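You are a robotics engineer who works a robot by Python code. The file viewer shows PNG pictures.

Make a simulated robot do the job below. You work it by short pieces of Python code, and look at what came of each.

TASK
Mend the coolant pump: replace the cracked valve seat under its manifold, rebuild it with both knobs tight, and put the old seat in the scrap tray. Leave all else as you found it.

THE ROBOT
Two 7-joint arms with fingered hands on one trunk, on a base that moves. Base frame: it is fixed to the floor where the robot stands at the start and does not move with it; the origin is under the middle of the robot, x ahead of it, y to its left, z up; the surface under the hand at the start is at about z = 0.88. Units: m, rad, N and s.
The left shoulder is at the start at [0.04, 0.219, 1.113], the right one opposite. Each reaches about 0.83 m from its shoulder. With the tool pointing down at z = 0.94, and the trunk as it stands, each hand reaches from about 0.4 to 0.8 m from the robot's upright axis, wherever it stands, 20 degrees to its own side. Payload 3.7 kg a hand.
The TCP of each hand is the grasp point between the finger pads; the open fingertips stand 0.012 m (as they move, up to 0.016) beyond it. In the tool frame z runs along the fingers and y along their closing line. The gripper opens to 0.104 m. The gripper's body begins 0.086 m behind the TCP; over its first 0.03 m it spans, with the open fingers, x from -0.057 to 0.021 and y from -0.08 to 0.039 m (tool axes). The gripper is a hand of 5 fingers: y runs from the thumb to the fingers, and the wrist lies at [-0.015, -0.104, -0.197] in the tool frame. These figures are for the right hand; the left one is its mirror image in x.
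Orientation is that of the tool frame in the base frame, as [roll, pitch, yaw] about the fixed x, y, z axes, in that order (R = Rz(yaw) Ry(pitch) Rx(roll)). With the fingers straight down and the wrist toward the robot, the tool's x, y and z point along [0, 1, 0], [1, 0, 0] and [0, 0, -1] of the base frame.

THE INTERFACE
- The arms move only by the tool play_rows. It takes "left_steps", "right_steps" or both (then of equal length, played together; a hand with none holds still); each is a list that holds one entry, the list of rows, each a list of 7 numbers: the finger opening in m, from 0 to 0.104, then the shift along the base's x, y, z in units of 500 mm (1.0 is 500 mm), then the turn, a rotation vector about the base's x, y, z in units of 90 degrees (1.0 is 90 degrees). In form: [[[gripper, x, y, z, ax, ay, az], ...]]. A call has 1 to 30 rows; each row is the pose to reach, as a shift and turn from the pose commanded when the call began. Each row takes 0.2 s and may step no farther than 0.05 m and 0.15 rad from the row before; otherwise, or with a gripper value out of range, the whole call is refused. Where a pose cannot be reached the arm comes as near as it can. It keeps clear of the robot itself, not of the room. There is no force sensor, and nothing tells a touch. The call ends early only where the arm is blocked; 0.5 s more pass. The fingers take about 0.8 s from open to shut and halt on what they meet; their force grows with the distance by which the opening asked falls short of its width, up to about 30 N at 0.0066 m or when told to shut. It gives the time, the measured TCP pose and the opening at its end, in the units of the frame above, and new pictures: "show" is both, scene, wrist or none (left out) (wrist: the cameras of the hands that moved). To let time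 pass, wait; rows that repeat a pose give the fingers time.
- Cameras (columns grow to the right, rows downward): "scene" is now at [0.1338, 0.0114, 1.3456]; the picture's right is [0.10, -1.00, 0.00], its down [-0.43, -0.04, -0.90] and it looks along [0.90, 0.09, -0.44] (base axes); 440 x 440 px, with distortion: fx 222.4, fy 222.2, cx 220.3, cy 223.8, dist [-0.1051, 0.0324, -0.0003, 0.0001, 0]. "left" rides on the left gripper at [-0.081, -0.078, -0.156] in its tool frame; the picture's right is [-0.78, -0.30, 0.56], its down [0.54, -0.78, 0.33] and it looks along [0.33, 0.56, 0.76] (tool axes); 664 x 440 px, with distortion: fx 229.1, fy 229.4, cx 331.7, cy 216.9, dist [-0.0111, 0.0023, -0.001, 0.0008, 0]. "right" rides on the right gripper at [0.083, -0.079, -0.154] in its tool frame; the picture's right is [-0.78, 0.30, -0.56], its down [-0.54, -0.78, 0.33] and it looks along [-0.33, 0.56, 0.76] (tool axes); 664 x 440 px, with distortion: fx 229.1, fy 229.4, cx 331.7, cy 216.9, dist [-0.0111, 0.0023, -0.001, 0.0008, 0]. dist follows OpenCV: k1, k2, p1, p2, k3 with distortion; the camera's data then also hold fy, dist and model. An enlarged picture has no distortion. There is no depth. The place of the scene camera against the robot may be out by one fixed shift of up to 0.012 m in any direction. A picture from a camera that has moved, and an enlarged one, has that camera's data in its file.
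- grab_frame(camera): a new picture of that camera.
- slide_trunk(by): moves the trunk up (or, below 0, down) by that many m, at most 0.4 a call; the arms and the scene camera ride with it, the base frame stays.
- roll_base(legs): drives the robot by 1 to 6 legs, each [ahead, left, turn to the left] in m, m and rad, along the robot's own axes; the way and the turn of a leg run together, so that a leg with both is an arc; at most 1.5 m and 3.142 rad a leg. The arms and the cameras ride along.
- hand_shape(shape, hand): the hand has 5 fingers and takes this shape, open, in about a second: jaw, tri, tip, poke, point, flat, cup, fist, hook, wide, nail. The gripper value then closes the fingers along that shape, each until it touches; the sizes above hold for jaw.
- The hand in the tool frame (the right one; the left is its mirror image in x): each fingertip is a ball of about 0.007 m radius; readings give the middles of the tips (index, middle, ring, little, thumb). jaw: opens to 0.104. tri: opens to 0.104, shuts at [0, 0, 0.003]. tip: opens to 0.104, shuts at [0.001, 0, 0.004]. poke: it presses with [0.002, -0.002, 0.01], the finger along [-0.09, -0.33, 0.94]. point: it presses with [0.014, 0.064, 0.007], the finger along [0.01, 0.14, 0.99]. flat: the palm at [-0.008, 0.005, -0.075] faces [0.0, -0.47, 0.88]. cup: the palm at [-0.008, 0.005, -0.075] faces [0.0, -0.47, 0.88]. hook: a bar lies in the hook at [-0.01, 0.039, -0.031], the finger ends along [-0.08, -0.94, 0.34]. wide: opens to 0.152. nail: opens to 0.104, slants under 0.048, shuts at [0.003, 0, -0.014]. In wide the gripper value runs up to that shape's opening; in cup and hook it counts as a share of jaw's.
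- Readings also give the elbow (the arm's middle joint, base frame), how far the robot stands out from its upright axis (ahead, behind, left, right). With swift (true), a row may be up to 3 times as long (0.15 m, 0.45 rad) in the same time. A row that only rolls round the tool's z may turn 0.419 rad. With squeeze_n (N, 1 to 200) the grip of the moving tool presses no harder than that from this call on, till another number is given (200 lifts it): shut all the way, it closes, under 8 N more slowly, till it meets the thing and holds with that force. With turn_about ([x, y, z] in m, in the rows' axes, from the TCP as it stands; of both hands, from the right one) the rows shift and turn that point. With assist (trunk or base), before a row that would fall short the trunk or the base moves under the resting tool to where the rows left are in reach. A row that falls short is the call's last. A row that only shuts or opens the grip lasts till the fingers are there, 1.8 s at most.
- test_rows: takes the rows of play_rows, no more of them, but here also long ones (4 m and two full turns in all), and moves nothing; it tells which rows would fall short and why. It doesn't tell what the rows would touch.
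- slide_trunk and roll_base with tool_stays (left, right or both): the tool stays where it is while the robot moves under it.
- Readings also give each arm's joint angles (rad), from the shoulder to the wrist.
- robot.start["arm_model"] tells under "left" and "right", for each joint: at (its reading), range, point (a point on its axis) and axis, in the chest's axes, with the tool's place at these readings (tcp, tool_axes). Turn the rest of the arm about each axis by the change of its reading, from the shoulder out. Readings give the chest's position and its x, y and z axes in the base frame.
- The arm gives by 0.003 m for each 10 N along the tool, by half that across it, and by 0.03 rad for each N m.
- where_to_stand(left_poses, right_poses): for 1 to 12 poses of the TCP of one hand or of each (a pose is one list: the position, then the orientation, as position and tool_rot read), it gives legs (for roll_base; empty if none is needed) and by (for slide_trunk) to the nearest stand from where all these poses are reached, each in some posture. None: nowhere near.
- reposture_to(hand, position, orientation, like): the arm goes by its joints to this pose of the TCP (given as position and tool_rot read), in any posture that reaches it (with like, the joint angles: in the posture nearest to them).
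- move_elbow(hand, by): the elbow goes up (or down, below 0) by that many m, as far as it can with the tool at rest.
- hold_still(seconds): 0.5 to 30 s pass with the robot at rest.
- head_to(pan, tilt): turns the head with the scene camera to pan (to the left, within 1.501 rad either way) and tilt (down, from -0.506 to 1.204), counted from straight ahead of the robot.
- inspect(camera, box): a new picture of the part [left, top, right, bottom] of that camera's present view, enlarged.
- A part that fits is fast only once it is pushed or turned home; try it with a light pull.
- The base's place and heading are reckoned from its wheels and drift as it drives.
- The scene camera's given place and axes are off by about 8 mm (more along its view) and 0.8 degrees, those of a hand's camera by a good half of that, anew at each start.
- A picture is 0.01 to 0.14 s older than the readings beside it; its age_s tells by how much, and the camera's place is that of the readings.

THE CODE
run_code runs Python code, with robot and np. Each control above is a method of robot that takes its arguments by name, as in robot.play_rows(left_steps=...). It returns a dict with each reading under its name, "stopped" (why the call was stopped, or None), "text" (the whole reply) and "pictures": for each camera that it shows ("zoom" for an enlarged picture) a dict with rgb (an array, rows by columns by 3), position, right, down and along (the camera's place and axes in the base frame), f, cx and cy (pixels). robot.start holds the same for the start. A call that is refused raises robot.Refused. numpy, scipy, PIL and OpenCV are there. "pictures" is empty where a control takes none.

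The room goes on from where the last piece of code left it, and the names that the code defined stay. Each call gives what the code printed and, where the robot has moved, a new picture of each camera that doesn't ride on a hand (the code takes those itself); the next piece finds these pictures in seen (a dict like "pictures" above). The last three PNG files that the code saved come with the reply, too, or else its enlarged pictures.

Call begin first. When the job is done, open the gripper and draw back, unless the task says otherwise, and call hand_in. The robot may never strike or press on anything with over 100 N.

Request:
begin()

```text
The code runs in /workdir/runs/start0.
clock: 0.0
left_position: [0.4499, 0.202, 1.1783]
left_tool_rot: [-3.139, 0.001, 1.572]
left_finger_gap: 0.1038
left_shape: jaw
left_fingertips: [[-0.0062, 0.0584, 0.0034], [0.0111, 0.059, 0.0041], [0.0281, 0.0598, -0.0002], [0.0426, 0.0568, -0.0198], [0.0002, -0.0592, 0.0028]]
left_joint angles: [1.995, 0.829, -1.185, 1.84, 1.484, -1.82, 0.97]
left_elbow: [0.2472, 0.4449, 1.2138]
right_position: [0.4846, -0.1502, 1.2626]
right_tool_rot: [-3.14, -0.002, 1.568]
right_finger_gap: 0.1034
right_shape: jaw
right_fingertips: [[0.0061, 0.0586, 0.0034], [-0.0108, 0.0591, 0.0042], [-0.0279, 0.0592, 0.0004], [-0.0431, 0.0568, -0.0195], [-0.0001, -0.059, 0.002]]
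right_joint angles: [2.473, 0.565, -1.735, 1.428, -1.354, 1.578, -2.295]
right_elbow: [0.2148, -0.3707, 1.3292]
trunk travel left (down, up): [-0.35, 0.121]
robot x, y, heading: [-0.0001, -0.0024, -0.002]
stands out: [0.561, 0.374, 0.515, 0.444]
chest position: [0.0016, 0.0004, 1.1124]
chest axes: [[1.0, 0.0, -0.0017], [0.0, 1.0, -0.0004], [0.0017, 0.0004, 1.0]]
head pan, tilt: [0.098, 0.45]
at 0 s; pictures: scene
```

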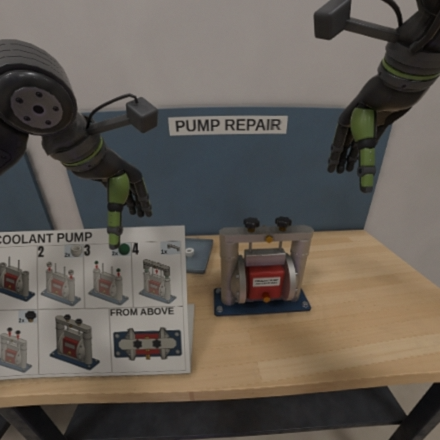

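```python
from PIL import Image
def save(p,name):
    Image.fromarray(np.asarray(p['rgb']).astype(np.uint8)).save(name)
r=robot.inspect(camera='scene',box=[0,215,200,385]); save(r['pictures']['zoom'],'a.png')
print(r['text'])
r=robot.inspect(camera='scene',box=[180,190,330,330]); save(r['pictures']['zoom'],'b.png')
print(robot.start.keys())
print(robot.start['arm_model'])
```

```text
2.00 times; it has an f, cx and cy of its own
dict_keys(['stopped', 'text', 'clock', 'left_position', 'left_tool_rot', 'left_finger_gap', 'left_shape', 'left_fingertips', 'left_joint angles', 'left_elbow', 'right_position', 'right_tool_rot', 'right_finger_gap', 'right_shape', 'right_fingertips', 'right_joint angles', 'right_elbow', 'trunk travel left (down, up)', 'robot x, y, heading', 'stands out', 'chest position', 'chest axes', 'head pan, tilt', 'pictures', 'arm_model'])
{'left': {'at': [1.99456, 0.82938, -1.18421, 1.83888, 1.48266, -1.82108, 0.97005], 'range': [[-1.15192, 2.96706], [-0.40143, 2.56563], [-2.56563, 2.56563], [0.03491, 2.51327], [-2.86234, 2.86234], [-2.00713, 2.00713], [-3.00197, 3.00197]], 'point': [[0.0381, 0.1502, 0.0007], [0.0381, 0.2187, 0.0007], [0.0967, 0.2889, 0.0273], [0.2426, 0.4401, 0.1017], [0.2838, 0.3762, 0.16], [0.341, 0.2171, 0.2653], [0.3742, 0.2171, 0.2214]], 'axis': [[0.0, -1.0, -0.0004], [-0.4127, -0.0003, 0.9109], [-0.6152, -0.7374, -0.279], [0.6355, -0.2544, -0.729], [-0.2869, 0.7988, -0.5288], [-0.6582, -0.5655, -0.497], [-0.6033, 0.0012, 0.7975]], 'slides': [False, False, False, False, False, False, False], 'tcp': [0.4458, 0.2019, 0.0682], 'tool_axes': [[0.0004, 1.0, -0.0012], [1.0, -0.0004, 0.0019], [0.0019, -0.0012, -1.0]]}, 'right': {'at': [2.47278, 0.56514, -1.73398, 1.42681, -1.35403, 1.57795, -2.29493], 'range': [[-1.15192, 2.96706], [-0.40143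, 2.56563], [-2.56563, 2.56563], [0.03491, 2.51327], [-2.86234, 2.86234], [-2.00713, 2.00713], [-3.00197, 3.00197]], 'point': [[0.0381, -0.151, 0.0006], [0.0381, -0.2195, 0.0006], [0.0879, -0.2705, 0.0637], [0.213, -0.3728, 0.2172], [0.2712, -0.3157, 0.2676], [0.3757, -0.1669, 0.3486], [0.4089, -0.1668, 0.3047]], 'axis': [[0.0, -1.0, -0.0004], [0.7856, 0.0002, -0.6188], [0.5226, -0.5357, 0.6632], [-0.7213, 0.137, 0.679], [0.5249, 0.7477, 0.4067], [-0.5965, 0.664, -0.4509], [0.6034, 0.0005, -0.7975]], 'slides': [False, False, False, False, False, False, False], 'tcp': [0.4806, -0.1517, 0.1515], 'tool_axes': [[0.0013, 1.0, 0.0017], [1.0, -0.0013, 0.0019], [0.002, 0.0017, -1.0]]}}
at 0 s; pictures: a.png, b.png
```

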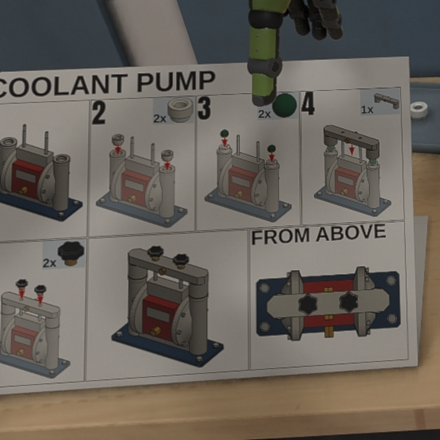

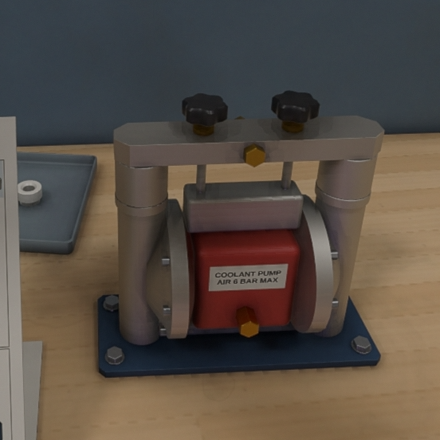

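```python
r=robot.head_to(pan=0.6,tilt=0.55); save(r['pictures']['scene'],'a.png')
r=robot.grab_frame(camera='left'); save(r['pictures']['left'],'b.png')
r=robot.grab_frame(camera='right'); save(r['pictures']['right'],'c.png')
print({k:v for k,v in r['pictures']['right'].items() if k!='rgb'})
```

```text
{'position': array([ 0.4056, -0.0686,  1.4159]), 'right': array([ 0.2957, -0.7774,  0.5552]), 'down': array([-0.7782, -0.5331, -0.332 ]), 'along': array([ 0.5541, -0.334 , -0.7625]), 'f': 229.1, 'cx': 331.7, 'cy': 216.9, 'fy': 229.4, 'dist': array([-0.0111,  0.0023, -0.001 ,  0.0008,  0.    ]), 'model': 'radial', 'age_s': 0.027}
at 1 s; pictures: scene, a.png, b.png, c.png
```

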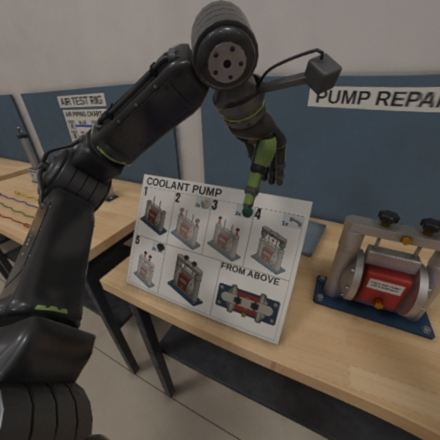

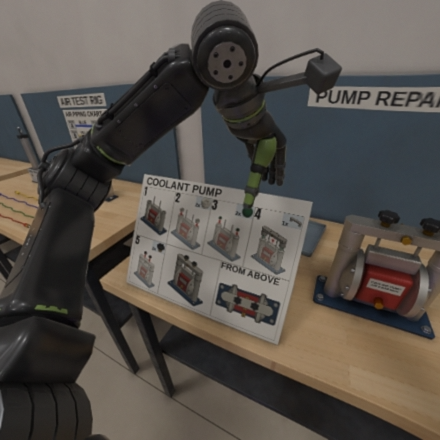

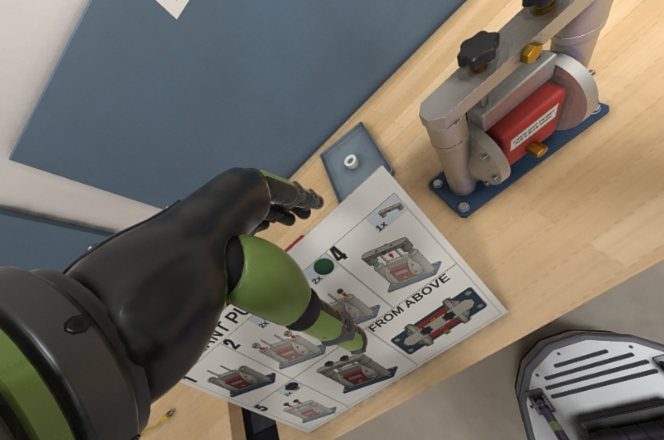

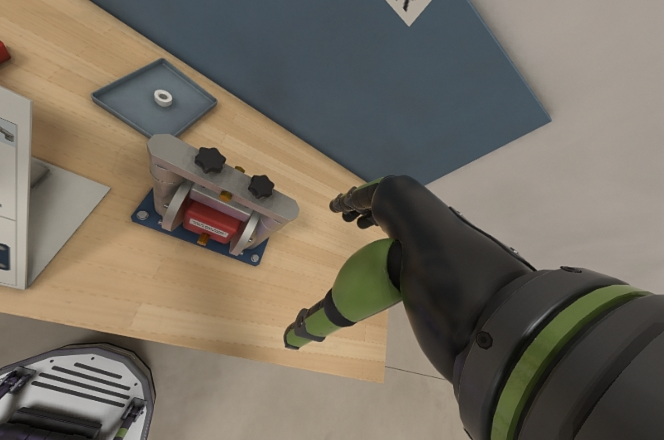

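```python
r=robot.inspect(camera='scene',box=[120,165,230,275]); save(r['pictures']['zoom'],'a.png')
r=robot.inspect(camera='scene',box=[200,185,310,295]); save(r['pictures']['zoom'],'b.png')
r=robot.inspect(camera='scene',box=[120,230,230,340]); save(r['pictures']['zoom'],'c.png')
```

```text
at 1 s; pictures: a.png, b.png, c.png
```

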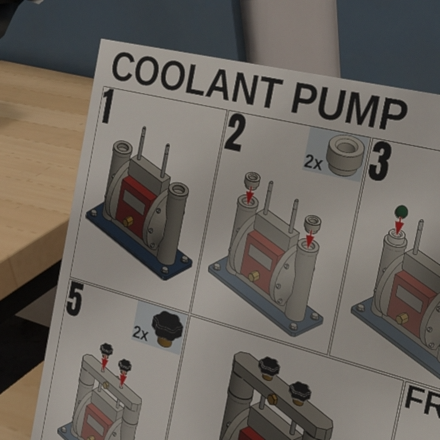

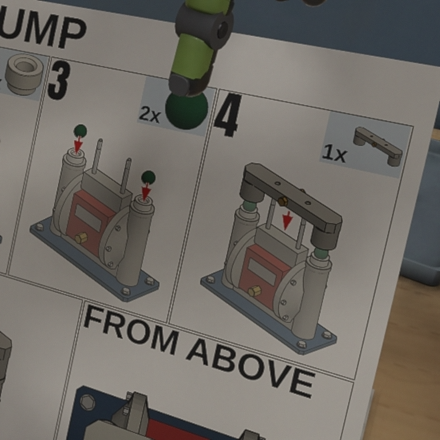

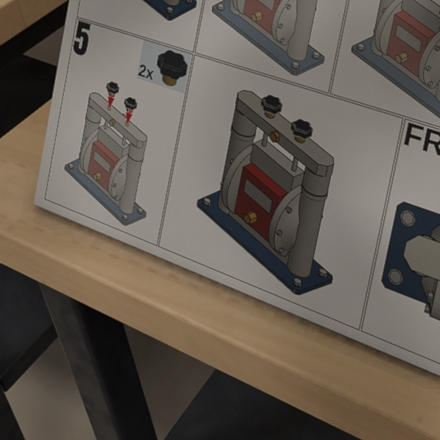

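```python
r=robot.inspect(camera='right',box=[125,110,315,280]); save(r['pictures']['zoom'],'a.png')
r=robot.inspect(camera='right',box=[125,60,205,140]); save(r['pictures']['zoom'],'b.png')
r=robot.inspect(camera='left',box=[400,0,620,220]); save(r['pictures']['zoom'],'c.png')
```

```text
at 1 s; pictures: a.png, b.png, c.png
```

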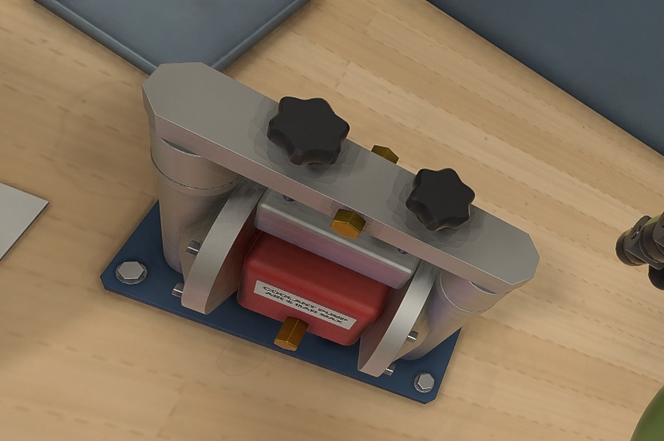

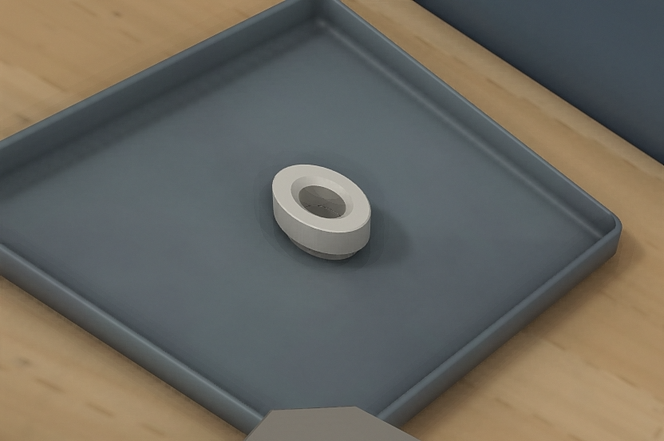

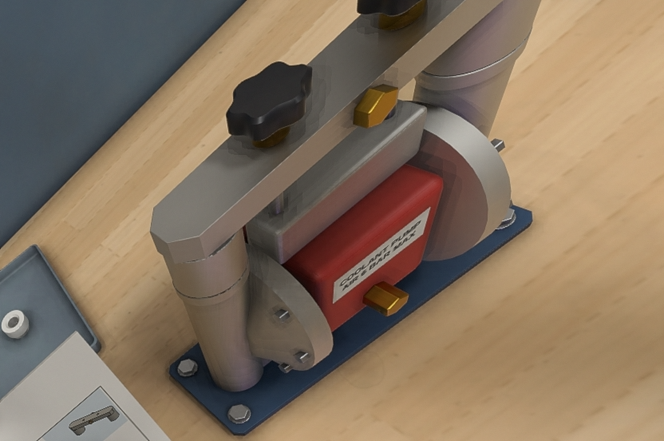

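```python
import cv2
from scipy.spatial.transform import Rotation as Rot
np.set_printoptions(precision=4,suppress=True,linewidth=150)
def Kd(p):
    K=np.array([[p['f'],0,p['cx']],[0,p.get('fy',p['f']),p['cy']],[0,0,1.]])
    d=np.array(p['dist'],float) if p.get('dist') is not None else np.zeros(5)
    return K,d
def camR(p): return np.array([p['right'],p['down'],p['along']],float).T
def ray(p,u,v):
    K,d=Kd(p)
    x=cv2.undistortPointsIter(np.array([[[u,v]]],float),K,d,None,None,(3,100,1e-9))[0,0]
    w=camR(p)@np.array([x[0],x[1],1.]); return np.array(p['position'],float),w/np.linalg.norm(w)
def proj(p,P):
    K,d=Kd(p); P=np.atleast_2d(P).astype(float)
    Q=(P-p['position'])@camR(p)
    return cv2.projectPoints(Q,np.zeros(3),np.zeros(3),K,d)[0][:,0].squeeze()
def onz(p,u,v,z):
    o,w=ray(p,u,v); return o+w*(z-o[2])/w[2]
def tri(*obs):
    A=np.zeros((3,3));b=np.zeros(3);rs=[ray(*o) for o in obs]
    for o,w in rs:
        M=np.eye(3)-np.outer(w,w);A+=M;b+=M@o
    P=np.linalg.solve(A,b)
    return P,np.array([np.linalg.norm(np.cross(P-o,w)) for o,w in rs])
def grab(c): return robot.grab_frame(camera=c)['pictures'][c]
def zoom(c,box): return robot.inspect(camera=c,box=[float(b) for b in box])['pictures']['zoom']
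r=robot.head_to(pan=0.0,tilt=0.55)
S0=r['pictures']['scene'];L0=grab('left');R0=grab('right')
zR=zoom('right',[125,110,315,280]);zL=zoom('left',[400,0,620,220]);zS=zoom('scene',[185,165,305,285])
print({k:v for k,v in zR.items() if k!='rgb'})
save(zS,'a.png')
print(r['text'])
for n,a,b in [('knobL',(308,128),(270,93)),('boltFL',(131,271),(238,413)),('brass',(288,335),(396,304))]:
    print(n,tri((zR,*a),(zL,*b)))
print('seat',tri((R0,163,96),(L0,351,160)))
print('card TR',tri((R0,31,103),(L0,383,167)), 'card BR',tri((R0,26,288),(L0,506,315)))
```

```text
{'position': array([ 0.4056, -0.0687,  1.4159]), 'right': array([ 0.2956, -0.7774,  0.5551]), 'down': array([-0.7782, -0.5331, -0.3321]), 'along': array([ 0.5541, -0.3339, -0.7625]), 'f': 588.8, 'cx': 621.9, 'cy': 276.3, 'age_s': 0.028}
clock: 2.7
left_position: [0.4501, 0.2024, 1.1782]
left_tool_rot: [-3.139, 0.001, 1.572]
left_finger_gap: 0.1038
left_shape: jaw
left_fingertips: [[-0.0062, 0.0584, 0.0034], [0.0111, 0.059, 0.0041], [0.0281, 0.0598, -0.0002], [0.0426, 0.0568, -0.0198], [0.0002, -0.0592, 0.0028]]
left_joint angles: [1.993, 0.829, -1.185, 1.838, 1.484, -1.82, 0.969]
left_elbow: [0.2472, 0.4449, 1.2138]
right_position: [0.4844, -0.1501, 1.2625]
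right_tool_rot: [-3.14, 0.0, 1.568]
right_finger_gap: 0.1034
right_shape: jaw
right_fingertips: [[0.0061, 0.0586, 0.0034], [-0.0108, 0.0591, 0.0042], [-0.0279, 0.0592, 0.0004], [-0.0431, 0.0568, -0.0195], [-0.0001, -0.059, 0.002]]
right_joint angles: [2.473, 0.565, -1.733, 1.426, -1.354, 1.58, -2.295]
right_elbow: [0.2148, -0.3707, 1.3292]
trunk travel left (down, up): [-0.35, 0.121]
robot x, y, heading: [-0.0001, -0.0024, -0.002]
stands out: [0.561, 0.374, 0.515, 0.443]
chest position: [0.0015, 0.0004, 1.1124]
chest axes: [[1.0, 0.0, -0.0017], [0.0, 1.0, -0.0004], [0.0017, 0.0004, 1.0]]
head pan, tilt: [0.002, 0.55]
knobL (array([ 0.5785, -0.0054,  1.1393]), array([0.0045, 0.0045]))
boltFL (array([0.5391, 0.0653, 0.9058]), array([0.0023, 0.0023]))
brass (array([ 0.5312, -0.0468,  0.9635]), array([0.0002, 0.0002]))
seat (array([0.7822, 0.1966, 0.9176]), array([0.0034, 0.0034]))
card TR (array([0.52  , 0.1297, 1.147 ]), array([0.0039, 0.0039])) card BR (array([0.3728, 0.1111, 0.8874]), array([0.0023, 0.0023]))
at 3 s; pictures: scene, a.png
```

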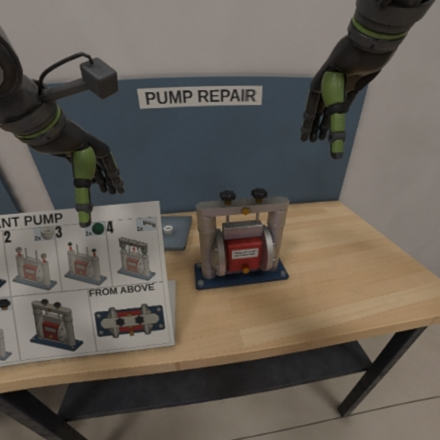

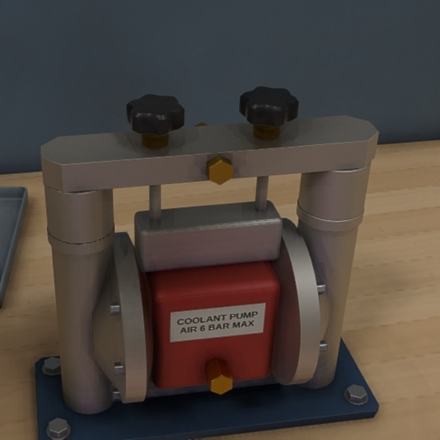

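```python
r=robot.slide_trunk(by=0.11)
ST={}
def upd(r):
    for k,v in r.items():
        if k not in('pictures',): ST[k]=v
    return r
upd(r)
def Rm(rpy): return Rot.from_euler('xyz',rpy).as_matrix()
def meas(h): return np.array(ST[h+'_position'],float),Rm(ST[h+'_tool_rot'])
CMD={}
def sync(h=None):
    for hh in ([h] if h else ['left','right']):
        p,R=meas(hh); g=CMD[hh][2] if hh in CMD else 0.104
        CMD[hh]=[p,R,g]
sync()
RD=np.array([[0,1,0],[1,0,0],[0,0,-1.]]).T
def Rz(a): return Rot.from_euler('z',a,degrees=True).as_matrix()
def Ry(a): return Rot.from_euler('y',a,degrees=True).as_matrix()
def Rx(a): return Rot.from_euler('x',a,degrees=True).as_matrix()
def mkrows(h,poses):
    p0,R0_,_=CMD[h]
    return [[float(g)]+list(map(float,(np.array(p)-p0)/0.5))+list(map(float,Rot.from_matrix(R@R0_.T).as_rotvec()/(np.pi/2))) for p,R,g in poses]
def interp(a,b,step=0.03,ang=0.12,n=None):
    p0,R0_,g0=a;p1,R1,g1=b
    rv=Rot.from_matrix(R1@R0_.T).as_rotvec()
    n=n or max(1,int(np.ceil(max(np.linalg.norm(np.array(p1)-p0)/step,np.linalg.norm(rv)/ang)-1e-9)))
    return [(p0+(np.array(p1)-p0)*i/n,Rot.from_rotvec(rv*i/n).as_matrix()@R0_,g1) for i in range(1,n+1)]
def play(h,poses,verbose=True,**kw):
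    for i in range(0,len(poses),30):
        ch=poses[i:i+30]
        r=robot.play_rows(**{h+'_steps':[mkrows(h,ch)]},**kw); upd(r)
        p,R=meas(h)
        e=p-ch[-1][0]; er=Rot.from_matrix(R@ch[-1][1].T).as_rotvec()
        if r['stopped']:
            print('STOPPED',r['stopped']); print(r['text']); CMD[h]=[p,R,ch[-1][2]]; return r
        CMD[h]=[np.array(ch[-1][0],float),ch[-1][1],ch[-1][2]]
    if verbose: print(h,'at',p,'err',e,'rerr',er,'gap',ST[h+'_finger_gap'],'t',ST['clock'])
    return r
def move(h,p=None,R=None,g=None,d=None,step=0.03,ang=0.12,n=None,**kw):
    c=CMD[h]
    p=c[0] if p is None else np.array(p,float)
    if d is not None: p=p+np.array(d,float)
    return play(h,interp(c,(p,c[1] if R is None else R,c[2] if g is None else g),step,ang,n),**kw)
def test(h,poses):
    r=robot.test_rows(**{h+'_steps':[mkrows(h,poses)]}); return r['text']
print(CMD)
print(test('left',[([0.55,0.30,1.36],RD,0.104)]))
r=robot.head_to(pan=0.3,tilt=0.6)
```

```text
{'left': [array([0.4495, 0.2025, 1.2869]), array([[-0.0012,  1.    , -0.0046],
       [ 1.    ,  0.0012, -0.001 ],
       [-0.001 , -0.0046, -1.    ]]), 0.104], 'right': [array([ 0.4856, -0.1513,  1.3714]), array([[ 0.0028,  1.    , -0.0036],
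       [ 1.    , -0.0028,  0.    ],
       [-0.    , -0.0036, -1.    ]]), 0.104]}
every row is in reach
left fingertips at the last pose, as now bent (base frame): [[0.607, 0.294, 1.36], [0.608, 0.311, 1.359], [0.609, 0.328, 1.363], [0.606, 0.343, 1.382], [0.49, 0.3, 1.36]]
at 6 s; pictures: scene
```

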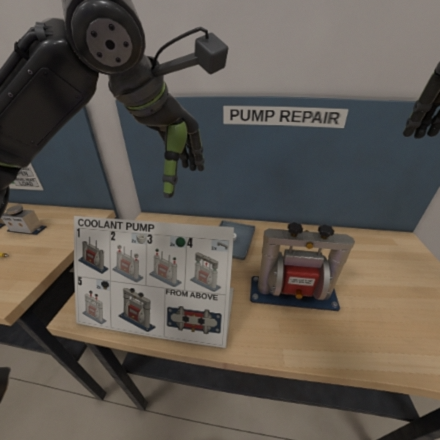

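```python
r=move('left',p=[0.64,0.36,1.33],R=RD)
L1=grab('left');save(L1,'a.png')
R1=grab('right');save(R1,'b.png')
```

```text
left at [0.6387 0.3607 1.3328] err [-0.0013  0.0007  0.0028] rerr [-0.001   0.0006 -0.0008] gap 0.1036 t 8.8
at 9 s; pictures: scene, a.png, b.png
```

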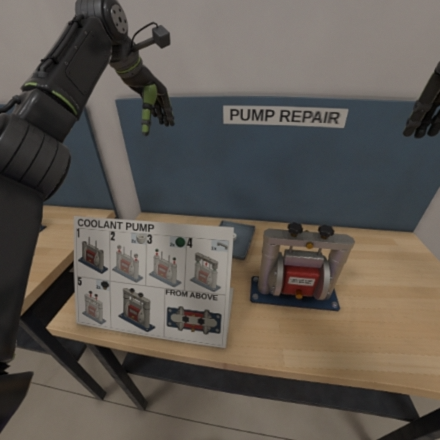

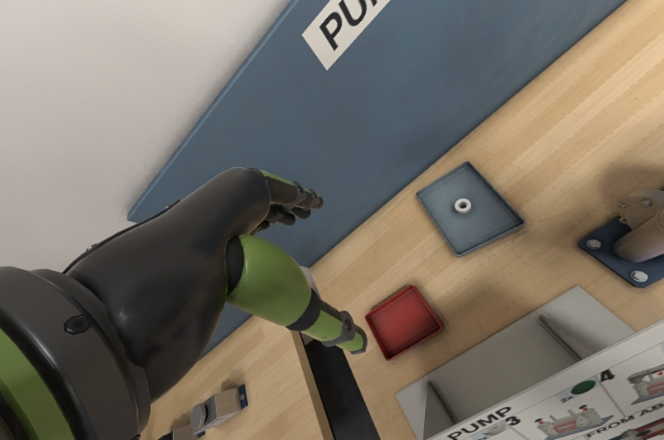

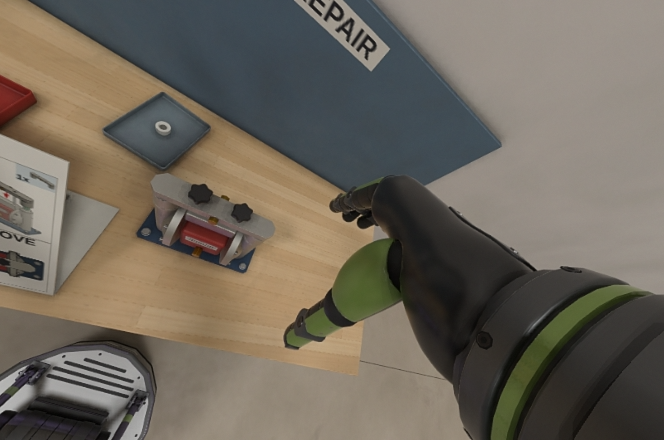

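```python
z1=zoom('left',[345,270,465,370]);save(z1,'a.png')
z2=zoom('left',[400,150,540,270]);save(z2,'b.png')
z3=zoom('right',[125,160,290,285]);save(z3,'c.png')
print('seat',tri((R0,163,96),(L0,351,160),(L1,462,205),(R1,163,127)))
for n,uv in [('r1',(365,316)),('r2',(413,285)),('r3',(444,328)),('r4',(388,359)),('b1',(417,193)),('b2',(467,161)),('b3',(524,223)),('b4',(459,255)),('stand1',(578,286)),('stand2',(395,394))]:
    print(n,onz(L1,*uv,0.90),onz(L1,*uv,0.88))
```

```text
seat (array([0.7919, 0.2017, 0.9055]), array([0.0036, 0.005 , 0.0031, 0.0038]))
r1 [0.6662 0.5485 0.9   ] [0.6698 0.5577 0.88  ]
r2 [0.6827 0.399  0.9   ] [0.6869 0.4031 0.88  ]
r3 [0.5761 0.3829 0.9   ] [0.5767 0.3865 0.88  ]
r4 [0.5603 0.5319 0.9   ] [0.5604 0.5405 0.88  ]
b1 [0.8923 0.2706 0.9   ] [0.9036 0.2703 0.88  ]
b2 [0.8924 0.1281 0.9   ] [0.9037 0.123  0.88  ]
b3 [0.6951 0.1327 0.9   ] [0.6997 0.1277 0.88  ]
b4 [0.6968 0.2732 0.9   ] [0.7015 0.2731 0.88  ]
stand1 [0.5589 0.1402 0.9   ] [0.5589 0.1355 0.88  ]
stand2 [0.4953 0.5467 0.9   ] [0.4931 0.5558 0.88  ]
at 9 s; pictures: a.png, b.png, c.png
```

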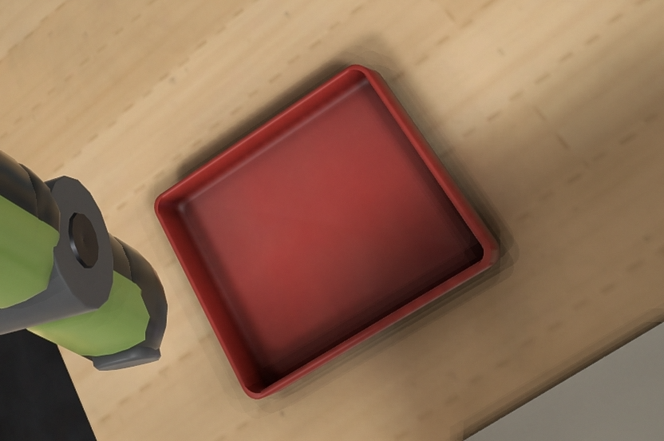

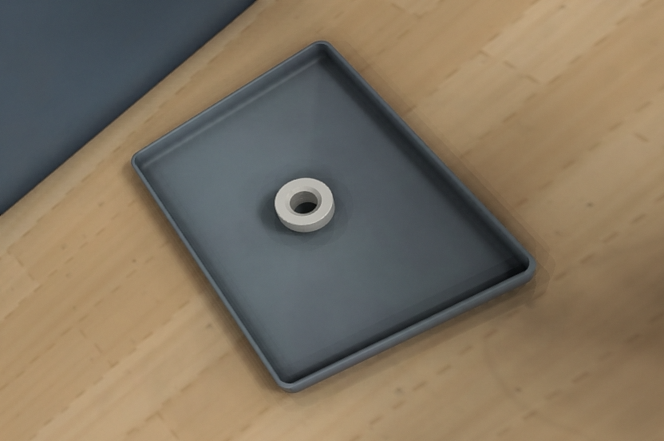

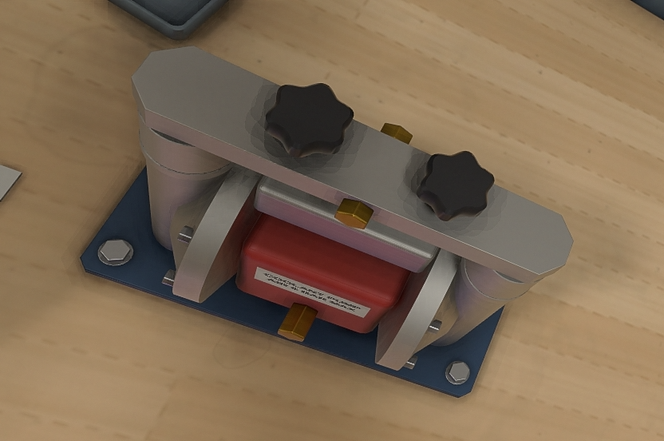

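```python
for h,P in [('right',[0.58,-0.08,1.14]),('right',[0.58,-0.005,1.14]),('left',[0.58,-0.005,1.14])]:
    for sgn in (1,-1):
        poses=[(np.array(P),Rz(sgn*a)@RD,0.08) for a in range(0,181,15)]
        print(h,P,sgn,test(h,poses))
print(test('left',[([0.79,0.2,1.2],RD,0.08),([0.79,0.2,1.0],RD,0.08),([0.79,0.2,0.9],RD,0.08)]))
print(test('left',[([0.62,0.46,1.2],RD,0.08),([0.62,0.46,1.0],RD,0.08),([0.62,0.46,0.92],RD,0.08)]))
print(ST['text'])
```

```text
right [0.58, -0.08, 1.14] 1 right hand would fall short: row 5, 6, 7, 8, 9, 10, 11, 12, 13 (row 5: joint 7 at its end (1 is at the shoulder); short by 0.0 m and 0.297 rad; no clear posture reaches the last pose from here; it does with the base 0.2 m ahead and 0.0 to the left; with assist the robot looks for a place from which the rows are in reach)
right fingertips at the last pose, as now bent (base frame): [[0.52, -0.086, 1.139], [0.519, -0.069, 1.138], [0.519, -0.052, 1.142], [0.521, -0.037, 1.161], [0.637, -0.08, 1.139]]
right [0.58, -0.08, 1.14] -1 right hand would fall short: row 9, 10, 11, 12, 13 (row 9: joint 3, 6 at its end (1 is at the shoulder); short by 0.002 m and 0.297 rad; no clear posture reaches the last pose from here; it does with the base 0.2 m ahead and 0.0 to the left; with assist the robot looks for a place from which the rows are in reach)
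right fingertips at the last pose, as now bent (base frame): [[0.52, -0.086, 1.139], [0.519, -0.069, 1.138], [0.519, -0.052, 1.142], [0.521, -0.037, 1.161], [0.637, -0.08, 1.139]]
right [0.58, -0.005, 1.14] 1 right hand would fall short: row 5, 6, 7, 8, 9, 10, 11, 12, 13 (row 5: joint 7 at its end (1 is at the shoulder); short by 0.0 m and 0.227 rad; no clear posture reaches the last pose from here; it does with the base 0.2 m ahead and 0.0 to the left; with assist the robot looks for a place from which the rows are in reach)
right fingertips at the last pose, as now bent (base frame): [[0.52, -0.011, 1.139], [0.519, 0.006, 1.138], [0.519, 0.023, 1.142], [0.521, 0.038, 1.161], [0.637, -0.005, 1.139]]
right [0.58, -0.005, 1.14] -1 right hand would fall short: row 7, 8, 9, 10, 11, 12, 13 (row 7: joint 2, 6 at its end (1 is at the shoulder); short by 0.001 m and 0.122 rad; no clear posture reaches the last pose from here; it does with the base 0.2 m ahead and 0.0 to the left; with assist the robot looks for a place from which the rows are in reach)
right fingertips at the last pose, as now bent (base frame): [[0.52, -0.011, 1.139], [0.519, 0.006, 1.138], [0.519, 0.023, 1.142], [0.521, 0.038, 1.161], [0.637, -0.005, 1.139]]
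left [0.58, -0.005, 1.14] 1 left hand would fall short: row 7, 8, 9, 10, 11, 12, 13 (row 7: joint 2, 6 at its end (1 is at the shoulder); short by 0.001 m and 0.209 rad; no clear posture reaches the last pose from here; it does with the base 0.2 m ahead and 0.0 to the left; with assist the robot looks for a place from which the rows are in reach)
left fingertips at the last pose, as now bent (base frame): [[0.521, 0.001, 1.14], [0.52, -0.016, 1.139], [0.519, -0.033, 1.143], [0.522, -0.048, 1.162], [0.638, -0.005, 1.14]]
left [0.58, -0.005, 1.14] -1 left hand would fall short: row 9, 10, 11, 12, 13 (row 9: the arm is stretched; short by 0.001 m and 0.209 rad; no clear posture reaches the last pose from here; it does with the base 0.2 m ahead and 0.0 to the left; with assist the robot looks for a place from which the rows are in reach)
left fingertips at the last pose, as now bent (base frame): [[0.521, 0.001, 1.14], [0.52, -0.016, 1.139], [0.519, -0.033, 1.143], [0.522, -0.048, 1.162], [0.638, -0.005, 1.14]]
left hand would fall short: row 1, 2, 3 (row 1: the arm is stretched; short by 0.16 m and 0.0 rad; no clear posture reaches the last pose from here; it does with the base 0.1 m ahead and 0.0 to the left; with assist the robot looks for a place from which the rows are in reach)
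left fingertips at the last pose, as now bent (base frame): [[0.847, 0.194, 0.9], [0.848, 0.211, 0.899], [0.849, 0.228, 0.903], [0.846, 0.243, 0.922], [0.73, 0.2, 0.9]]
every row is in reach
left fingertips at the last pose, as now bent (base frame): [[0.677, 0.454, 0.92], [0.678, 0.471, 0.919], [0.679, 0.488, 0.923], [0.676, 0.503, 0.942], [0.56, 0.46, 0.92]]
clock: 8.8
left_position: [0.6387, 0.3607, 1.3328]
left_tool_rot: [-3.141, 0.001, 1.57]
left_finger_gap: 0.1036
left_shape: jaw
left_fingertips: [[-0.0062, 0.0584, 0.0034], [0.0111, 0.059, 0.0041], [0.0281, 0.0598, -0.0002], [0.0426, 0.0568, -0.0198], [0.0002, -0.0592, 0.0028]]
left_joint angles: [2.046, 0.496, -1.216, 0.518, 1.262, -1.569, -0.005]
left_elbow: [0.2931, 0.3559, 1.359]
right_position: [0.4847, -0.1516, 1.3707]
right_tool_rot: [-3.138, 0.0, 1.568]
right_finger_gap: 0.1034
right_shape: jaw
right_fingertips: [[0.0061, 0.0586, 0.0034], [-0.0108, 0.0591, 0.0042], [-0.0279, 0.0592, 0.0004], [-0.0431, 0.0568, -0.0195], [-0.0001, -0.059, 0.002]]
right_joint angles: [2.475, 0.565, -1.731, 1.431, -1.353, 1.581, -2.292]
right_elbow: [0.2154, -0.3739, 1.4386]
left joints allow a turn about the tool's z of: [0.175, -0.873]
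trunk travel left (down, up): [-0.46, 0.011]
robot x, y, heading: [-0.0001, -0.0024, -0.002]
stands out: [0.715, 0.297, 0.43, 0.444]
chest position: [0.0031, 0.0013, 1.2225]
chest axes: [[1.0, 0.0, -0.0029], [0.0, 1.0, -0.0004], [0.0029, 0.0004, 1.0]]
head pan, tilt: [0.3, 0.599]
at 9 s; pictures: scene
```

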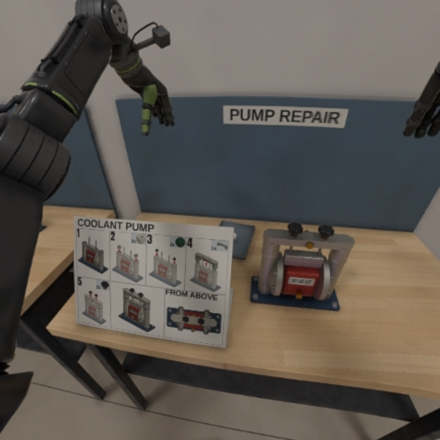

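```python
AM=robot.start['arm_model']
def fk(h,q,chest=None,CR=None):
    m=AM[h];R=np.eye(3);t=np.zeros(3);pts=[];axs=[]
    for i in range(7):
        a=np.array(m['axis'][i]);a=a/np.linalg.norm(a);p=np.array(m['point'][i])
        pts.append(R@p+t);axs.append(R@a)
        Ri=Rot.from_rotvec(a*(q[i]-m['at'][i])).as_matrix()
        t=R@(p-Ri@p)+t;R=R@Ri
    P=R@np.array(m['tcp'])+t;TR=R@np.array(m['tool_axes']).T
    c=np.array(ST['chest position']) if chest is None else np.array(chest)
    C=np.array(ST['chest axes']).T if CR is None else CR
    return C@P+c,C@TR,np.array(pts)@C.T+c,np.array(axs)@C.T
for h in('left','right'):
    P,R,pts,_=fk(h,ST[h+'_joint angles']);print(P,ST[h+'_position']);print(pts)
r=robot.head_to(pan=0.0,tilt=1.1);S1=r['pictures']['scene'];save(S1,'a.png')
r=robot.head_to(pan=-0.7,tilt=0.7);S2=r['pictures']['scene'];save(S2,'b.png')
r=robot.head_to(pan=0.0,tilt=0.6);upd(r)
for uv in [(100,360),(360,342)]: print(ray(S0,*uv))
print(onz(R1,361,375,0.88),onz(R1,0,307,0.88))
```

```text
[0.6365 0.3597 1.3351] [0.6387, 0.3607, 1.3328]
[[0.0412 0.1515 1.223 ]
 [0.0412 0.22   1.223 ]
 [0.1157 0.2653 1.2613]
 [0.2942 0.3545 1.3606]
 [0.3726 0.374  1.4122]
 [0.5316 0.375  1.5321]
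 [0.5648 0.375  1.4883]]
[ 0.4823 -0.1493  1.3733] [0.4847, -0.1516, 1.3707]
[[ 0.0412 -0.1497  1.223 ]
 [ 0.0412 -0.2182  1.2231]
 [ 0.091  -0.2692  1.2862]
 [ 0.2162 -0.3714  1.4397]
 [ 0.2741 -0.3139  1.49  ]
 [ 0.3779 -0.1644  1.5707]
 [ 0.411  -0.1643  1.5267]]
(array([0.1311, 0.0007, 1.3346]), array([ 0.3831,  0.4351, -0.8148]))
(array([0.1311, 0.0007, 1.3346]), array([ 0.4177, -0.5027, -0.7568]))
[ 0.4448 -0.6333  0.88  ] [0.3329 0.1563 0.88  ]
at 13 s; pictures: scene, a.png, b.png
```

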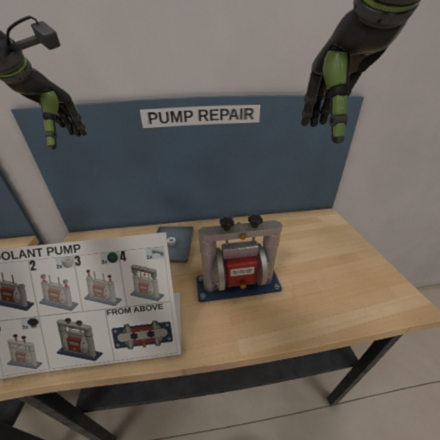

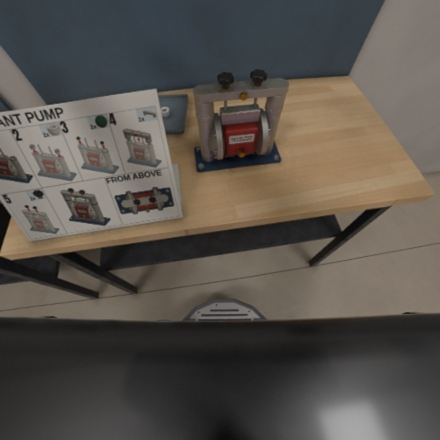

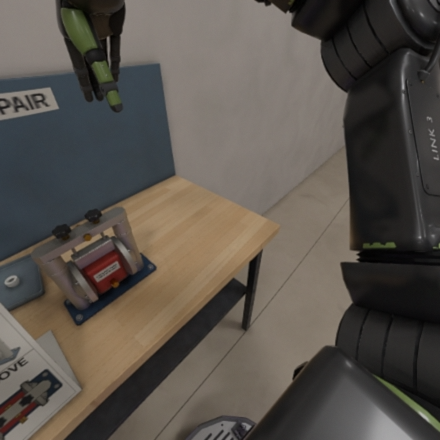

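```python
print('leg feet',onz(S1,313,266,0),onz(S1,133,293,0),onz(S2,246,330,0))
print('shelf corner',tri((S1,341,236),(S2,243,296)),tri((S1,341,236),(S2,243,296),(S0,368,371)))
print('base front',onz(S1,225,298,0.2),onz(S1,225,298,0.3))
print('table corner',tri((S1,436,194),(S2,280,226),(R1,360,374),(R0,384,381)))
CALR=[]
poses=[([0.48,-0.15,1.33],Rz(0)),([0.50,-0.10,1.27],Rz(30)),([0.55,-0.15,1.25],Rz(0)@Rx(10)),([0.55,-0.2,1.25],Rz(-35)),([0.55,-0.16,1.27],Rz(-70)),([0.58,-0.08,1.24],Rz(-40)@Ry(-15)),([0.58,-0.05,1.24],Rz(0)@Ry(-15)),([0.55,-0.08,1.24],Rz(35)@Ry(-10)),([0.50,-0.2,1.22],Rz(15)@Ry(-25))]
print(test('right',[(np.array(p),R@RD,0.104) for p,R in poses]))
```

```text
leg feet [ 0.492  -0.6062  0.    ] [0.321  0.5411 0.    ] [ 0.4738 -0.5978  0.    ]
shelf corner (array([ 0.3783, -0.3985,  0.7405]), array([0.0035, 0.0035])) (array([ 0.4234, -0.4513,  0.6352]), array([0.0096, 0.0065, 0.0093]))
base front [ 0.2683 -0.0246  0.2   ] [ 0.254  -0.0225  0.3   ]
table corner (array([ 0.4425, -0.6275,  0.8886]), array([0.0094, 0.012 , 0.0059, 0.0128]))
every row is in reach
right fingertips at the last pose, as now bent (base frame): [[0.548, -0.18, 1.243], [0.554, -0.196, 1.243], [0.557, -0.213, 1.247], [0.551, -0.23, 1.263], [0.447, -0.214, 1.195]]
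at 13 s; pictures: scene
```

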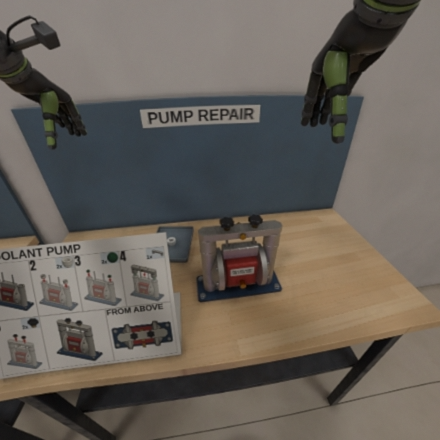

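```python
def snap(c):
    p=grab(c); P,R=meas(c)
    box=[0,0,330,440] if c=='right' else [334,0,664,440]
    zs=[zoom(c,[box[0],y,box[2],y+220]) for y in (0,220)]
    return dict(full=p,z=zs,P=P,R=R)
for p,R in poses:
    move('right',p=p,R=R@RD,step=0.04,ang=0.14)
    CALR.append(snap('right'))
def sheet(ims,name,cols=3,scale=0.5):
    ims=[cv2.resize(np.asarray(i).astype(np.uint8),None,fx=scale,fy=scale,interpolation=cv2.INTER_AREA) for i in ims]
    H=max(i.shape[0] for i in ims);W=max(i.shape[1] for i in ims)
    rows=(len(ims)+cols-1)//cols;S=np.zeros((rows*H,cols*W,3),np.uint8)
    for k,i in enumerate(ims): S[k//cols*H:k//cols*H+i.shape[0],k%cols*W:k%cols*W+i.shape[1]]=i
    Image.fromarray(S).save(name)
sheet([c['full']['rgb'] for c in CALR],'a.png',scale=0.6)
for c in CALR:
    p=c['full'];print(c['R'].T@(p['position']-c['P']),Rot.from_matrix(c['R'].T@camR(p)).as_rotvec())
```

```text
right at [ 0.478  -0.1504  1.3309] err [-0.002  -0.0004  0.0009] rerr [ 0.      0.0016 -0.0028] gap 0.1034 t 14.5
right at [ 0.4984 -0.1002  1.2697] err [-0.0016 -0.0002 -0.0003] rerr [-0.0008  0.0014 -0.0004] gap 0.1034 t 16.4
right at [ 0.5462 -0.1501  1.2528] err [-0.0038 -0.0001  0.0028] rerr [-0.0055 -0.0006  0.0051] gap 0.1034 t 18.3
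right at [ 0.5479 -0.2003  1.2513] err [-0.0021 -0.0003  0.0013] rerr [-0.0001 -0.0019  0.0001] gap 0.1034 t 20.4
right at [ 0.5475 -0.1594  1.2718] err [-0.0025  0.0006  0.0018] rerr [-0.0024 -0.0009  0.0029] gap 0.1034 t 22.1
right at [ 0.5771 -0.0806  1.242 ] err [-0.0029 -0.0006  0.002 ] rerr [-0.0063  0.0003 -0.0007] gap 0.1036 t 24.2
right at [ 0.5782 -0.05    1.241 ] err [-0.0018  0.      0.001 ] rerr [ 0.003  -0.0008  0.0062] gap 0.1036 t 25.8
right at [ 0.5469 -0.0797  1.2412] err [-0.0031  0.0003  0.0012] rerr [ 0.0048 -0.0016  0.0033] gap 0.1036 t 27.8
right at [ 0.4983 -0.1983  1.2208] err [-0.0017  0.0017  0.0008] rerr [0.001  0.     0.0014] gap 0.1036 t 29.2
[ 0.0811 -0.0801 -0.1546] [-0.6732  0.6705  2.5067]
[ 0.0824 -0.0804 -0.1553] [-0.6758  0.6739  2.505 ]
[ 0.0829 -0.0784 -0.1542] [-0.6713  0.6719  2.5089]
[ 0.0824 -0.0783 -0.1537] [-0.6728  0.6703  2.5068]
[ 0.0828 -0.0787 -0.1548] [-0.6741  0.6721  2.5073]
[ 0.0829 -0.0781 -0.154 ] [-0.6741  0.6729  2.5044]
[ 0.0827 -0.0785 -0.1556] [-0.6757  0.6733  2.5069]
[ 0.0828 -0.079  -0.1558] [-0.672   0.6711  2.5081]
[ 0.0816 -0.0797 -0.1539] [-0.6716  0.6724  2.5062]
at 29 s; pictures: scene, a.png
```

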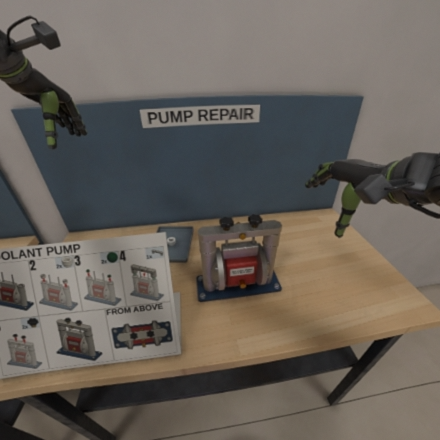

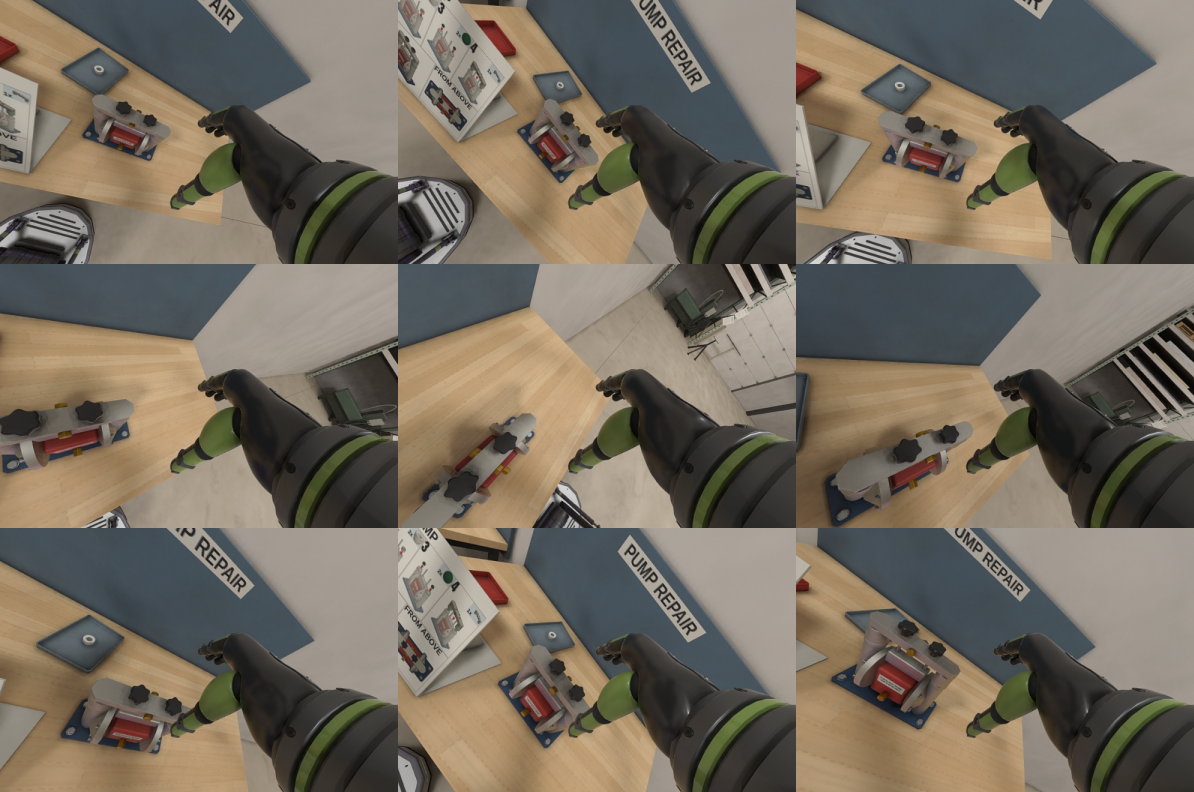

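```python
from scipy.optimize import least_squares
import time,itertools
sift=cv2.SIFT_create(nfeatures=4000,contrastThreshold=0.012)
def normpts(p,uv):
    K,d=Kd(p); return cv2.undistortPointsIter(np.asarray(uv,float).reshape(-1,1,2),K,d,None,None,(3,50,1e-9))[:,0]
def feats(s,c):
    X=[];D=[]
    for z in s['z']:
        g=cv2.cvtColor(np.asarray(z['rgb']).astype(np.uint8),cv2.COLOR_RGB2GRAY)
        k,d=sift.detectAndCompute(g,None)
        if d is None: continue
        x=normpts(z,[kk.pt for kk in k]); X.append(x);D.append(d)
    return np.vstack(X),np.vstack(D)
def pairmatch(C,c,thr=0.02):
    F=[feats(s,c) for s in C]; M=[]
    bf=cv2.BFMatcher()
    for i,j in itertools.combinations(range(len(C)),2):
        m=bf.knnMatch(F[i][1],F[j][1],k=2)
        m=[(a.queryIdx,a.trainIdx) for a,b in m if a.distance<0.75*b.distance]
        if not m: continue
        m=np.array(m);xi=F[i][0][m[:,0]];xj=F[j][0][m[:,1]]
        mv=np.linalg.norm(xi-xj,axis=1)>0.01
        for a,b in zip(xi[mv],xj[mv]): M.append((i,j,*a,*b))
    return np.array(M)
def campose(p,x):
    R=camR(p); return p['position']+R@x[:3], R@Rot.from_rotvec(x[3:6]).as_matrix()
def epi(x,C,M,dx=None):
    cp=[campose(s['z'][0],x if dx is None else x+dx[k]) for k,s in enumerate(C)]
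    O=np.array([a for a,b in cp]);RR=np.array([b for a,b in cp])
    i=M[:,0].astype(int);j=M[:,1].astype(int)
    a=np.einsum('nij,nj->ni',RR[i],np.c_[M[:,2:4],np.ones(len(M))]);b=np.einsum('nij,nj->ni',RR[j],np.c_[M[:,4:6],np.ones(len(M))])
    a/=np.linalg.norm(a,axis=1)[:,None];b/=np.linalg.norm(b,axis=1)[:,None]
    t=O[j]-O[i];t/=np.linalg.norm(t,axis=1)[:,None]
    return np.einsum('ni,ni->n',np.cross(a,b),t)/np.sqrt(np.sum(np.cross(t,a)**2,1)+np.sum(np.cross(t,b)**2,1))
t0=time.time()
MR=pairmatch(CALR,'right');print(len(MR),time.time()-t0)
e=epi(np.zeros(6),CALR,MR);print(np.percentile(abs(e),[10,25,50,75]))
MR1=MR[abs(e)<0.02]
s=least_squares(lambda x:epi(x,CALR,MR1),np.zeros(6),loss='cauchy',f_scale=0.001,x_scale=0.01)
print(s.x,np.percentile(abs(s.fun),[10,25,50,75,90]),len(MR1))
for i,j in itertools.combinations(range(len(CALR)),2):
    k=(MR1[:,0]==i)&(MR1[:,1]==j)&(abs(s.fun)<0.005)
    if k.sum()>5: print(i,j,k.sum(),np.round(np.median(s.fun[k])*1e3,2),np.round(np.std(s.fun[k])*1e3,2),end=' | ')
print(CALR[0]['z'][0]['f'],CALR[0]['z'][0]['rgb'].shape)
```

```text
2615 4.171579837799072
[0.0012 0.0022 0.0066 0.1148]
[ 0.0116  0.0005 -0.0045  0.0132  0.0005 -0.007 ] [0.0002 0.0004 0.0009 0.0018 0.0052] 1590
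0 1 143 -0.37 1.45 | 0 2 130 1.46 1.05 | 0 3 34 0.71 0.77 | 0 4 7 0.71 0.66 | 0 5 13 -0.36 1.34 | 0 6 49 -0.59 1.19 | 0 7 60 -0.35 1.57 | 0 8 26 -1.28 1.14 | 1 2 112 0.64 1.24 | 1 3 14 -0.52 1.41 | 1 6 18 -0.18 1.81 | 1 7 341 -0.24 1.01 | 1 8 24 -2.12 1.01 | 2 3 21 0.3 1.58 | 2 5 10 0.93 1.15 | 2 6 52 0.84 0.87 | 2 7 64 0.23 1.53 | 2 8 24 0.24 1.08 | 3 4 33 -0.31 0.68 | 3 5 28 -0.75 0.88 | 3 6 6 -0.95 0.49 | 3 7 7 -0.37 1.1 | 3 8 11 0.95 0.81 | 4 5 31 -1.3 1.37 | 4 6 6 -0.88 1.3 | 4 8 9 -0.25 1.5 | 5 6 20 0.62 0.95 | 5 8 6 -2.26 0.63 | 6 7 34 -0.35 1.34 | 6 8 38 -2.45 2.01 | 7 8 36 -1.33 0.8 | 453.1 (441, 664, 3)
at 29 s; pictures: none, as the robot has not moved
```

```python
r=robot.grab_frame(camera='right');print(r['text']);print(r.keys())
p=r['pictures']['right'];print(p['position'],p['age_s'],CALR[-1]['full']['position'],[z['position'] for z in CALR[-1]['z']])
for i in range(3):
    r=upd(robot.hold_still(seconds=0.5));p=grab('right');P,R=meas('right')
    print(P,ST['right_tool_rot'],p['position'],R.T@(p['position']-P),Rot.from_matrix(R.T@camR(p)).as_rotvec())
print([ (c['full']['position']-c['z'][1]['position']) for c in CALR])
```

```text
taken
dict_keys(['stopped', 'text', 'taken', 'pictures'])
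[ 0.3445 -0.1553  1.3266] 0.052 [ 0.3445 -0.1553  1.3266] [array([ 0.3445, -0.1553,  1.3266]), array([ 0.3445, -0.1553,  1.3266])]
[ 0.4983 -0.1979  1.2209] [2.705, 0.0, 1.835] [ 0.3444 -0.1554  1.3281] [ 0.0812 -0.0792 -0.1553] [-0.6727  0.6729  2.5061]
[ 0.4986 -0.1976  1.2208] [2.705, 0.0, 1.835] [ 0.3446 -0.1552  1.328 ] [ 0.0811 -0.0793 -0.1553] [-0.6723  0.6726  2.5058]
[ 0.4987 -0.1976  1.2207] [2.705, 0.0, 1.835] [ 0.3447 -0.1551  1.328 ] [ 0.0812 -0.0793 -0.1554] [-0.6722  0.6725  2.5059]
[array([0., 0., 0.]), array([0., 0., 0.]), array([0., 0., 0.]), array([0., 0., 0.]), array([0., 0., 0.]), array([0., 0., 0.]), array([0., 0., 0.]), array([0., 0., 0.]), array([0., 0., 0.])]
at 31 s; pictures: scene
```

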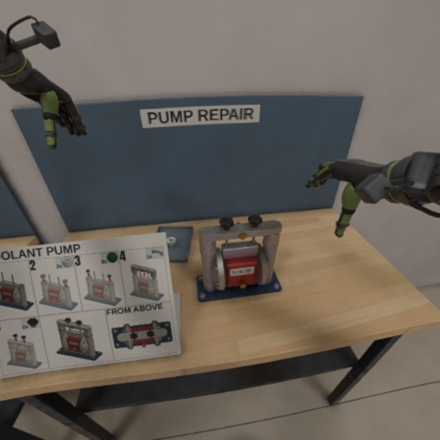

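```python
def settle(t=0.6): return upd(robot.hold_still(seconds=t))
move('right',p=[0.45,-0.30,1.25],R=Rz(20)@Ry(20)@RD,step=0.04,ang=0.14);settle()
T1=grab('right');save(T1,'a.png')
move('right',p=[0.36,-0.30,1.18],R=Rz(20)@Ry(30)@RD,step=0.04,ang=0.14);settle()
T2=grab('right');save(T2,'b.png')
print(ST['right_joint angles'])
```

```text
right at [ 0.447  -0.3002  1.2505] err [-0.003  -0.0002  0.0005] rerr [ 0.0057 -0.0069  0.0011] gap 0.1036 t 33.0
right at [ 0.3559 -0.2999  1.1788] err [-0.0041  0.0001 -0.0012] rerr [0.0028 0.001  0.0001] gap 0.1036 t 34.7
[2.382, 1.122, -1.944, 1.915, -1.18, 1.689, -2.719]
at 35 s; pictures: scene, a.png, b.png
```

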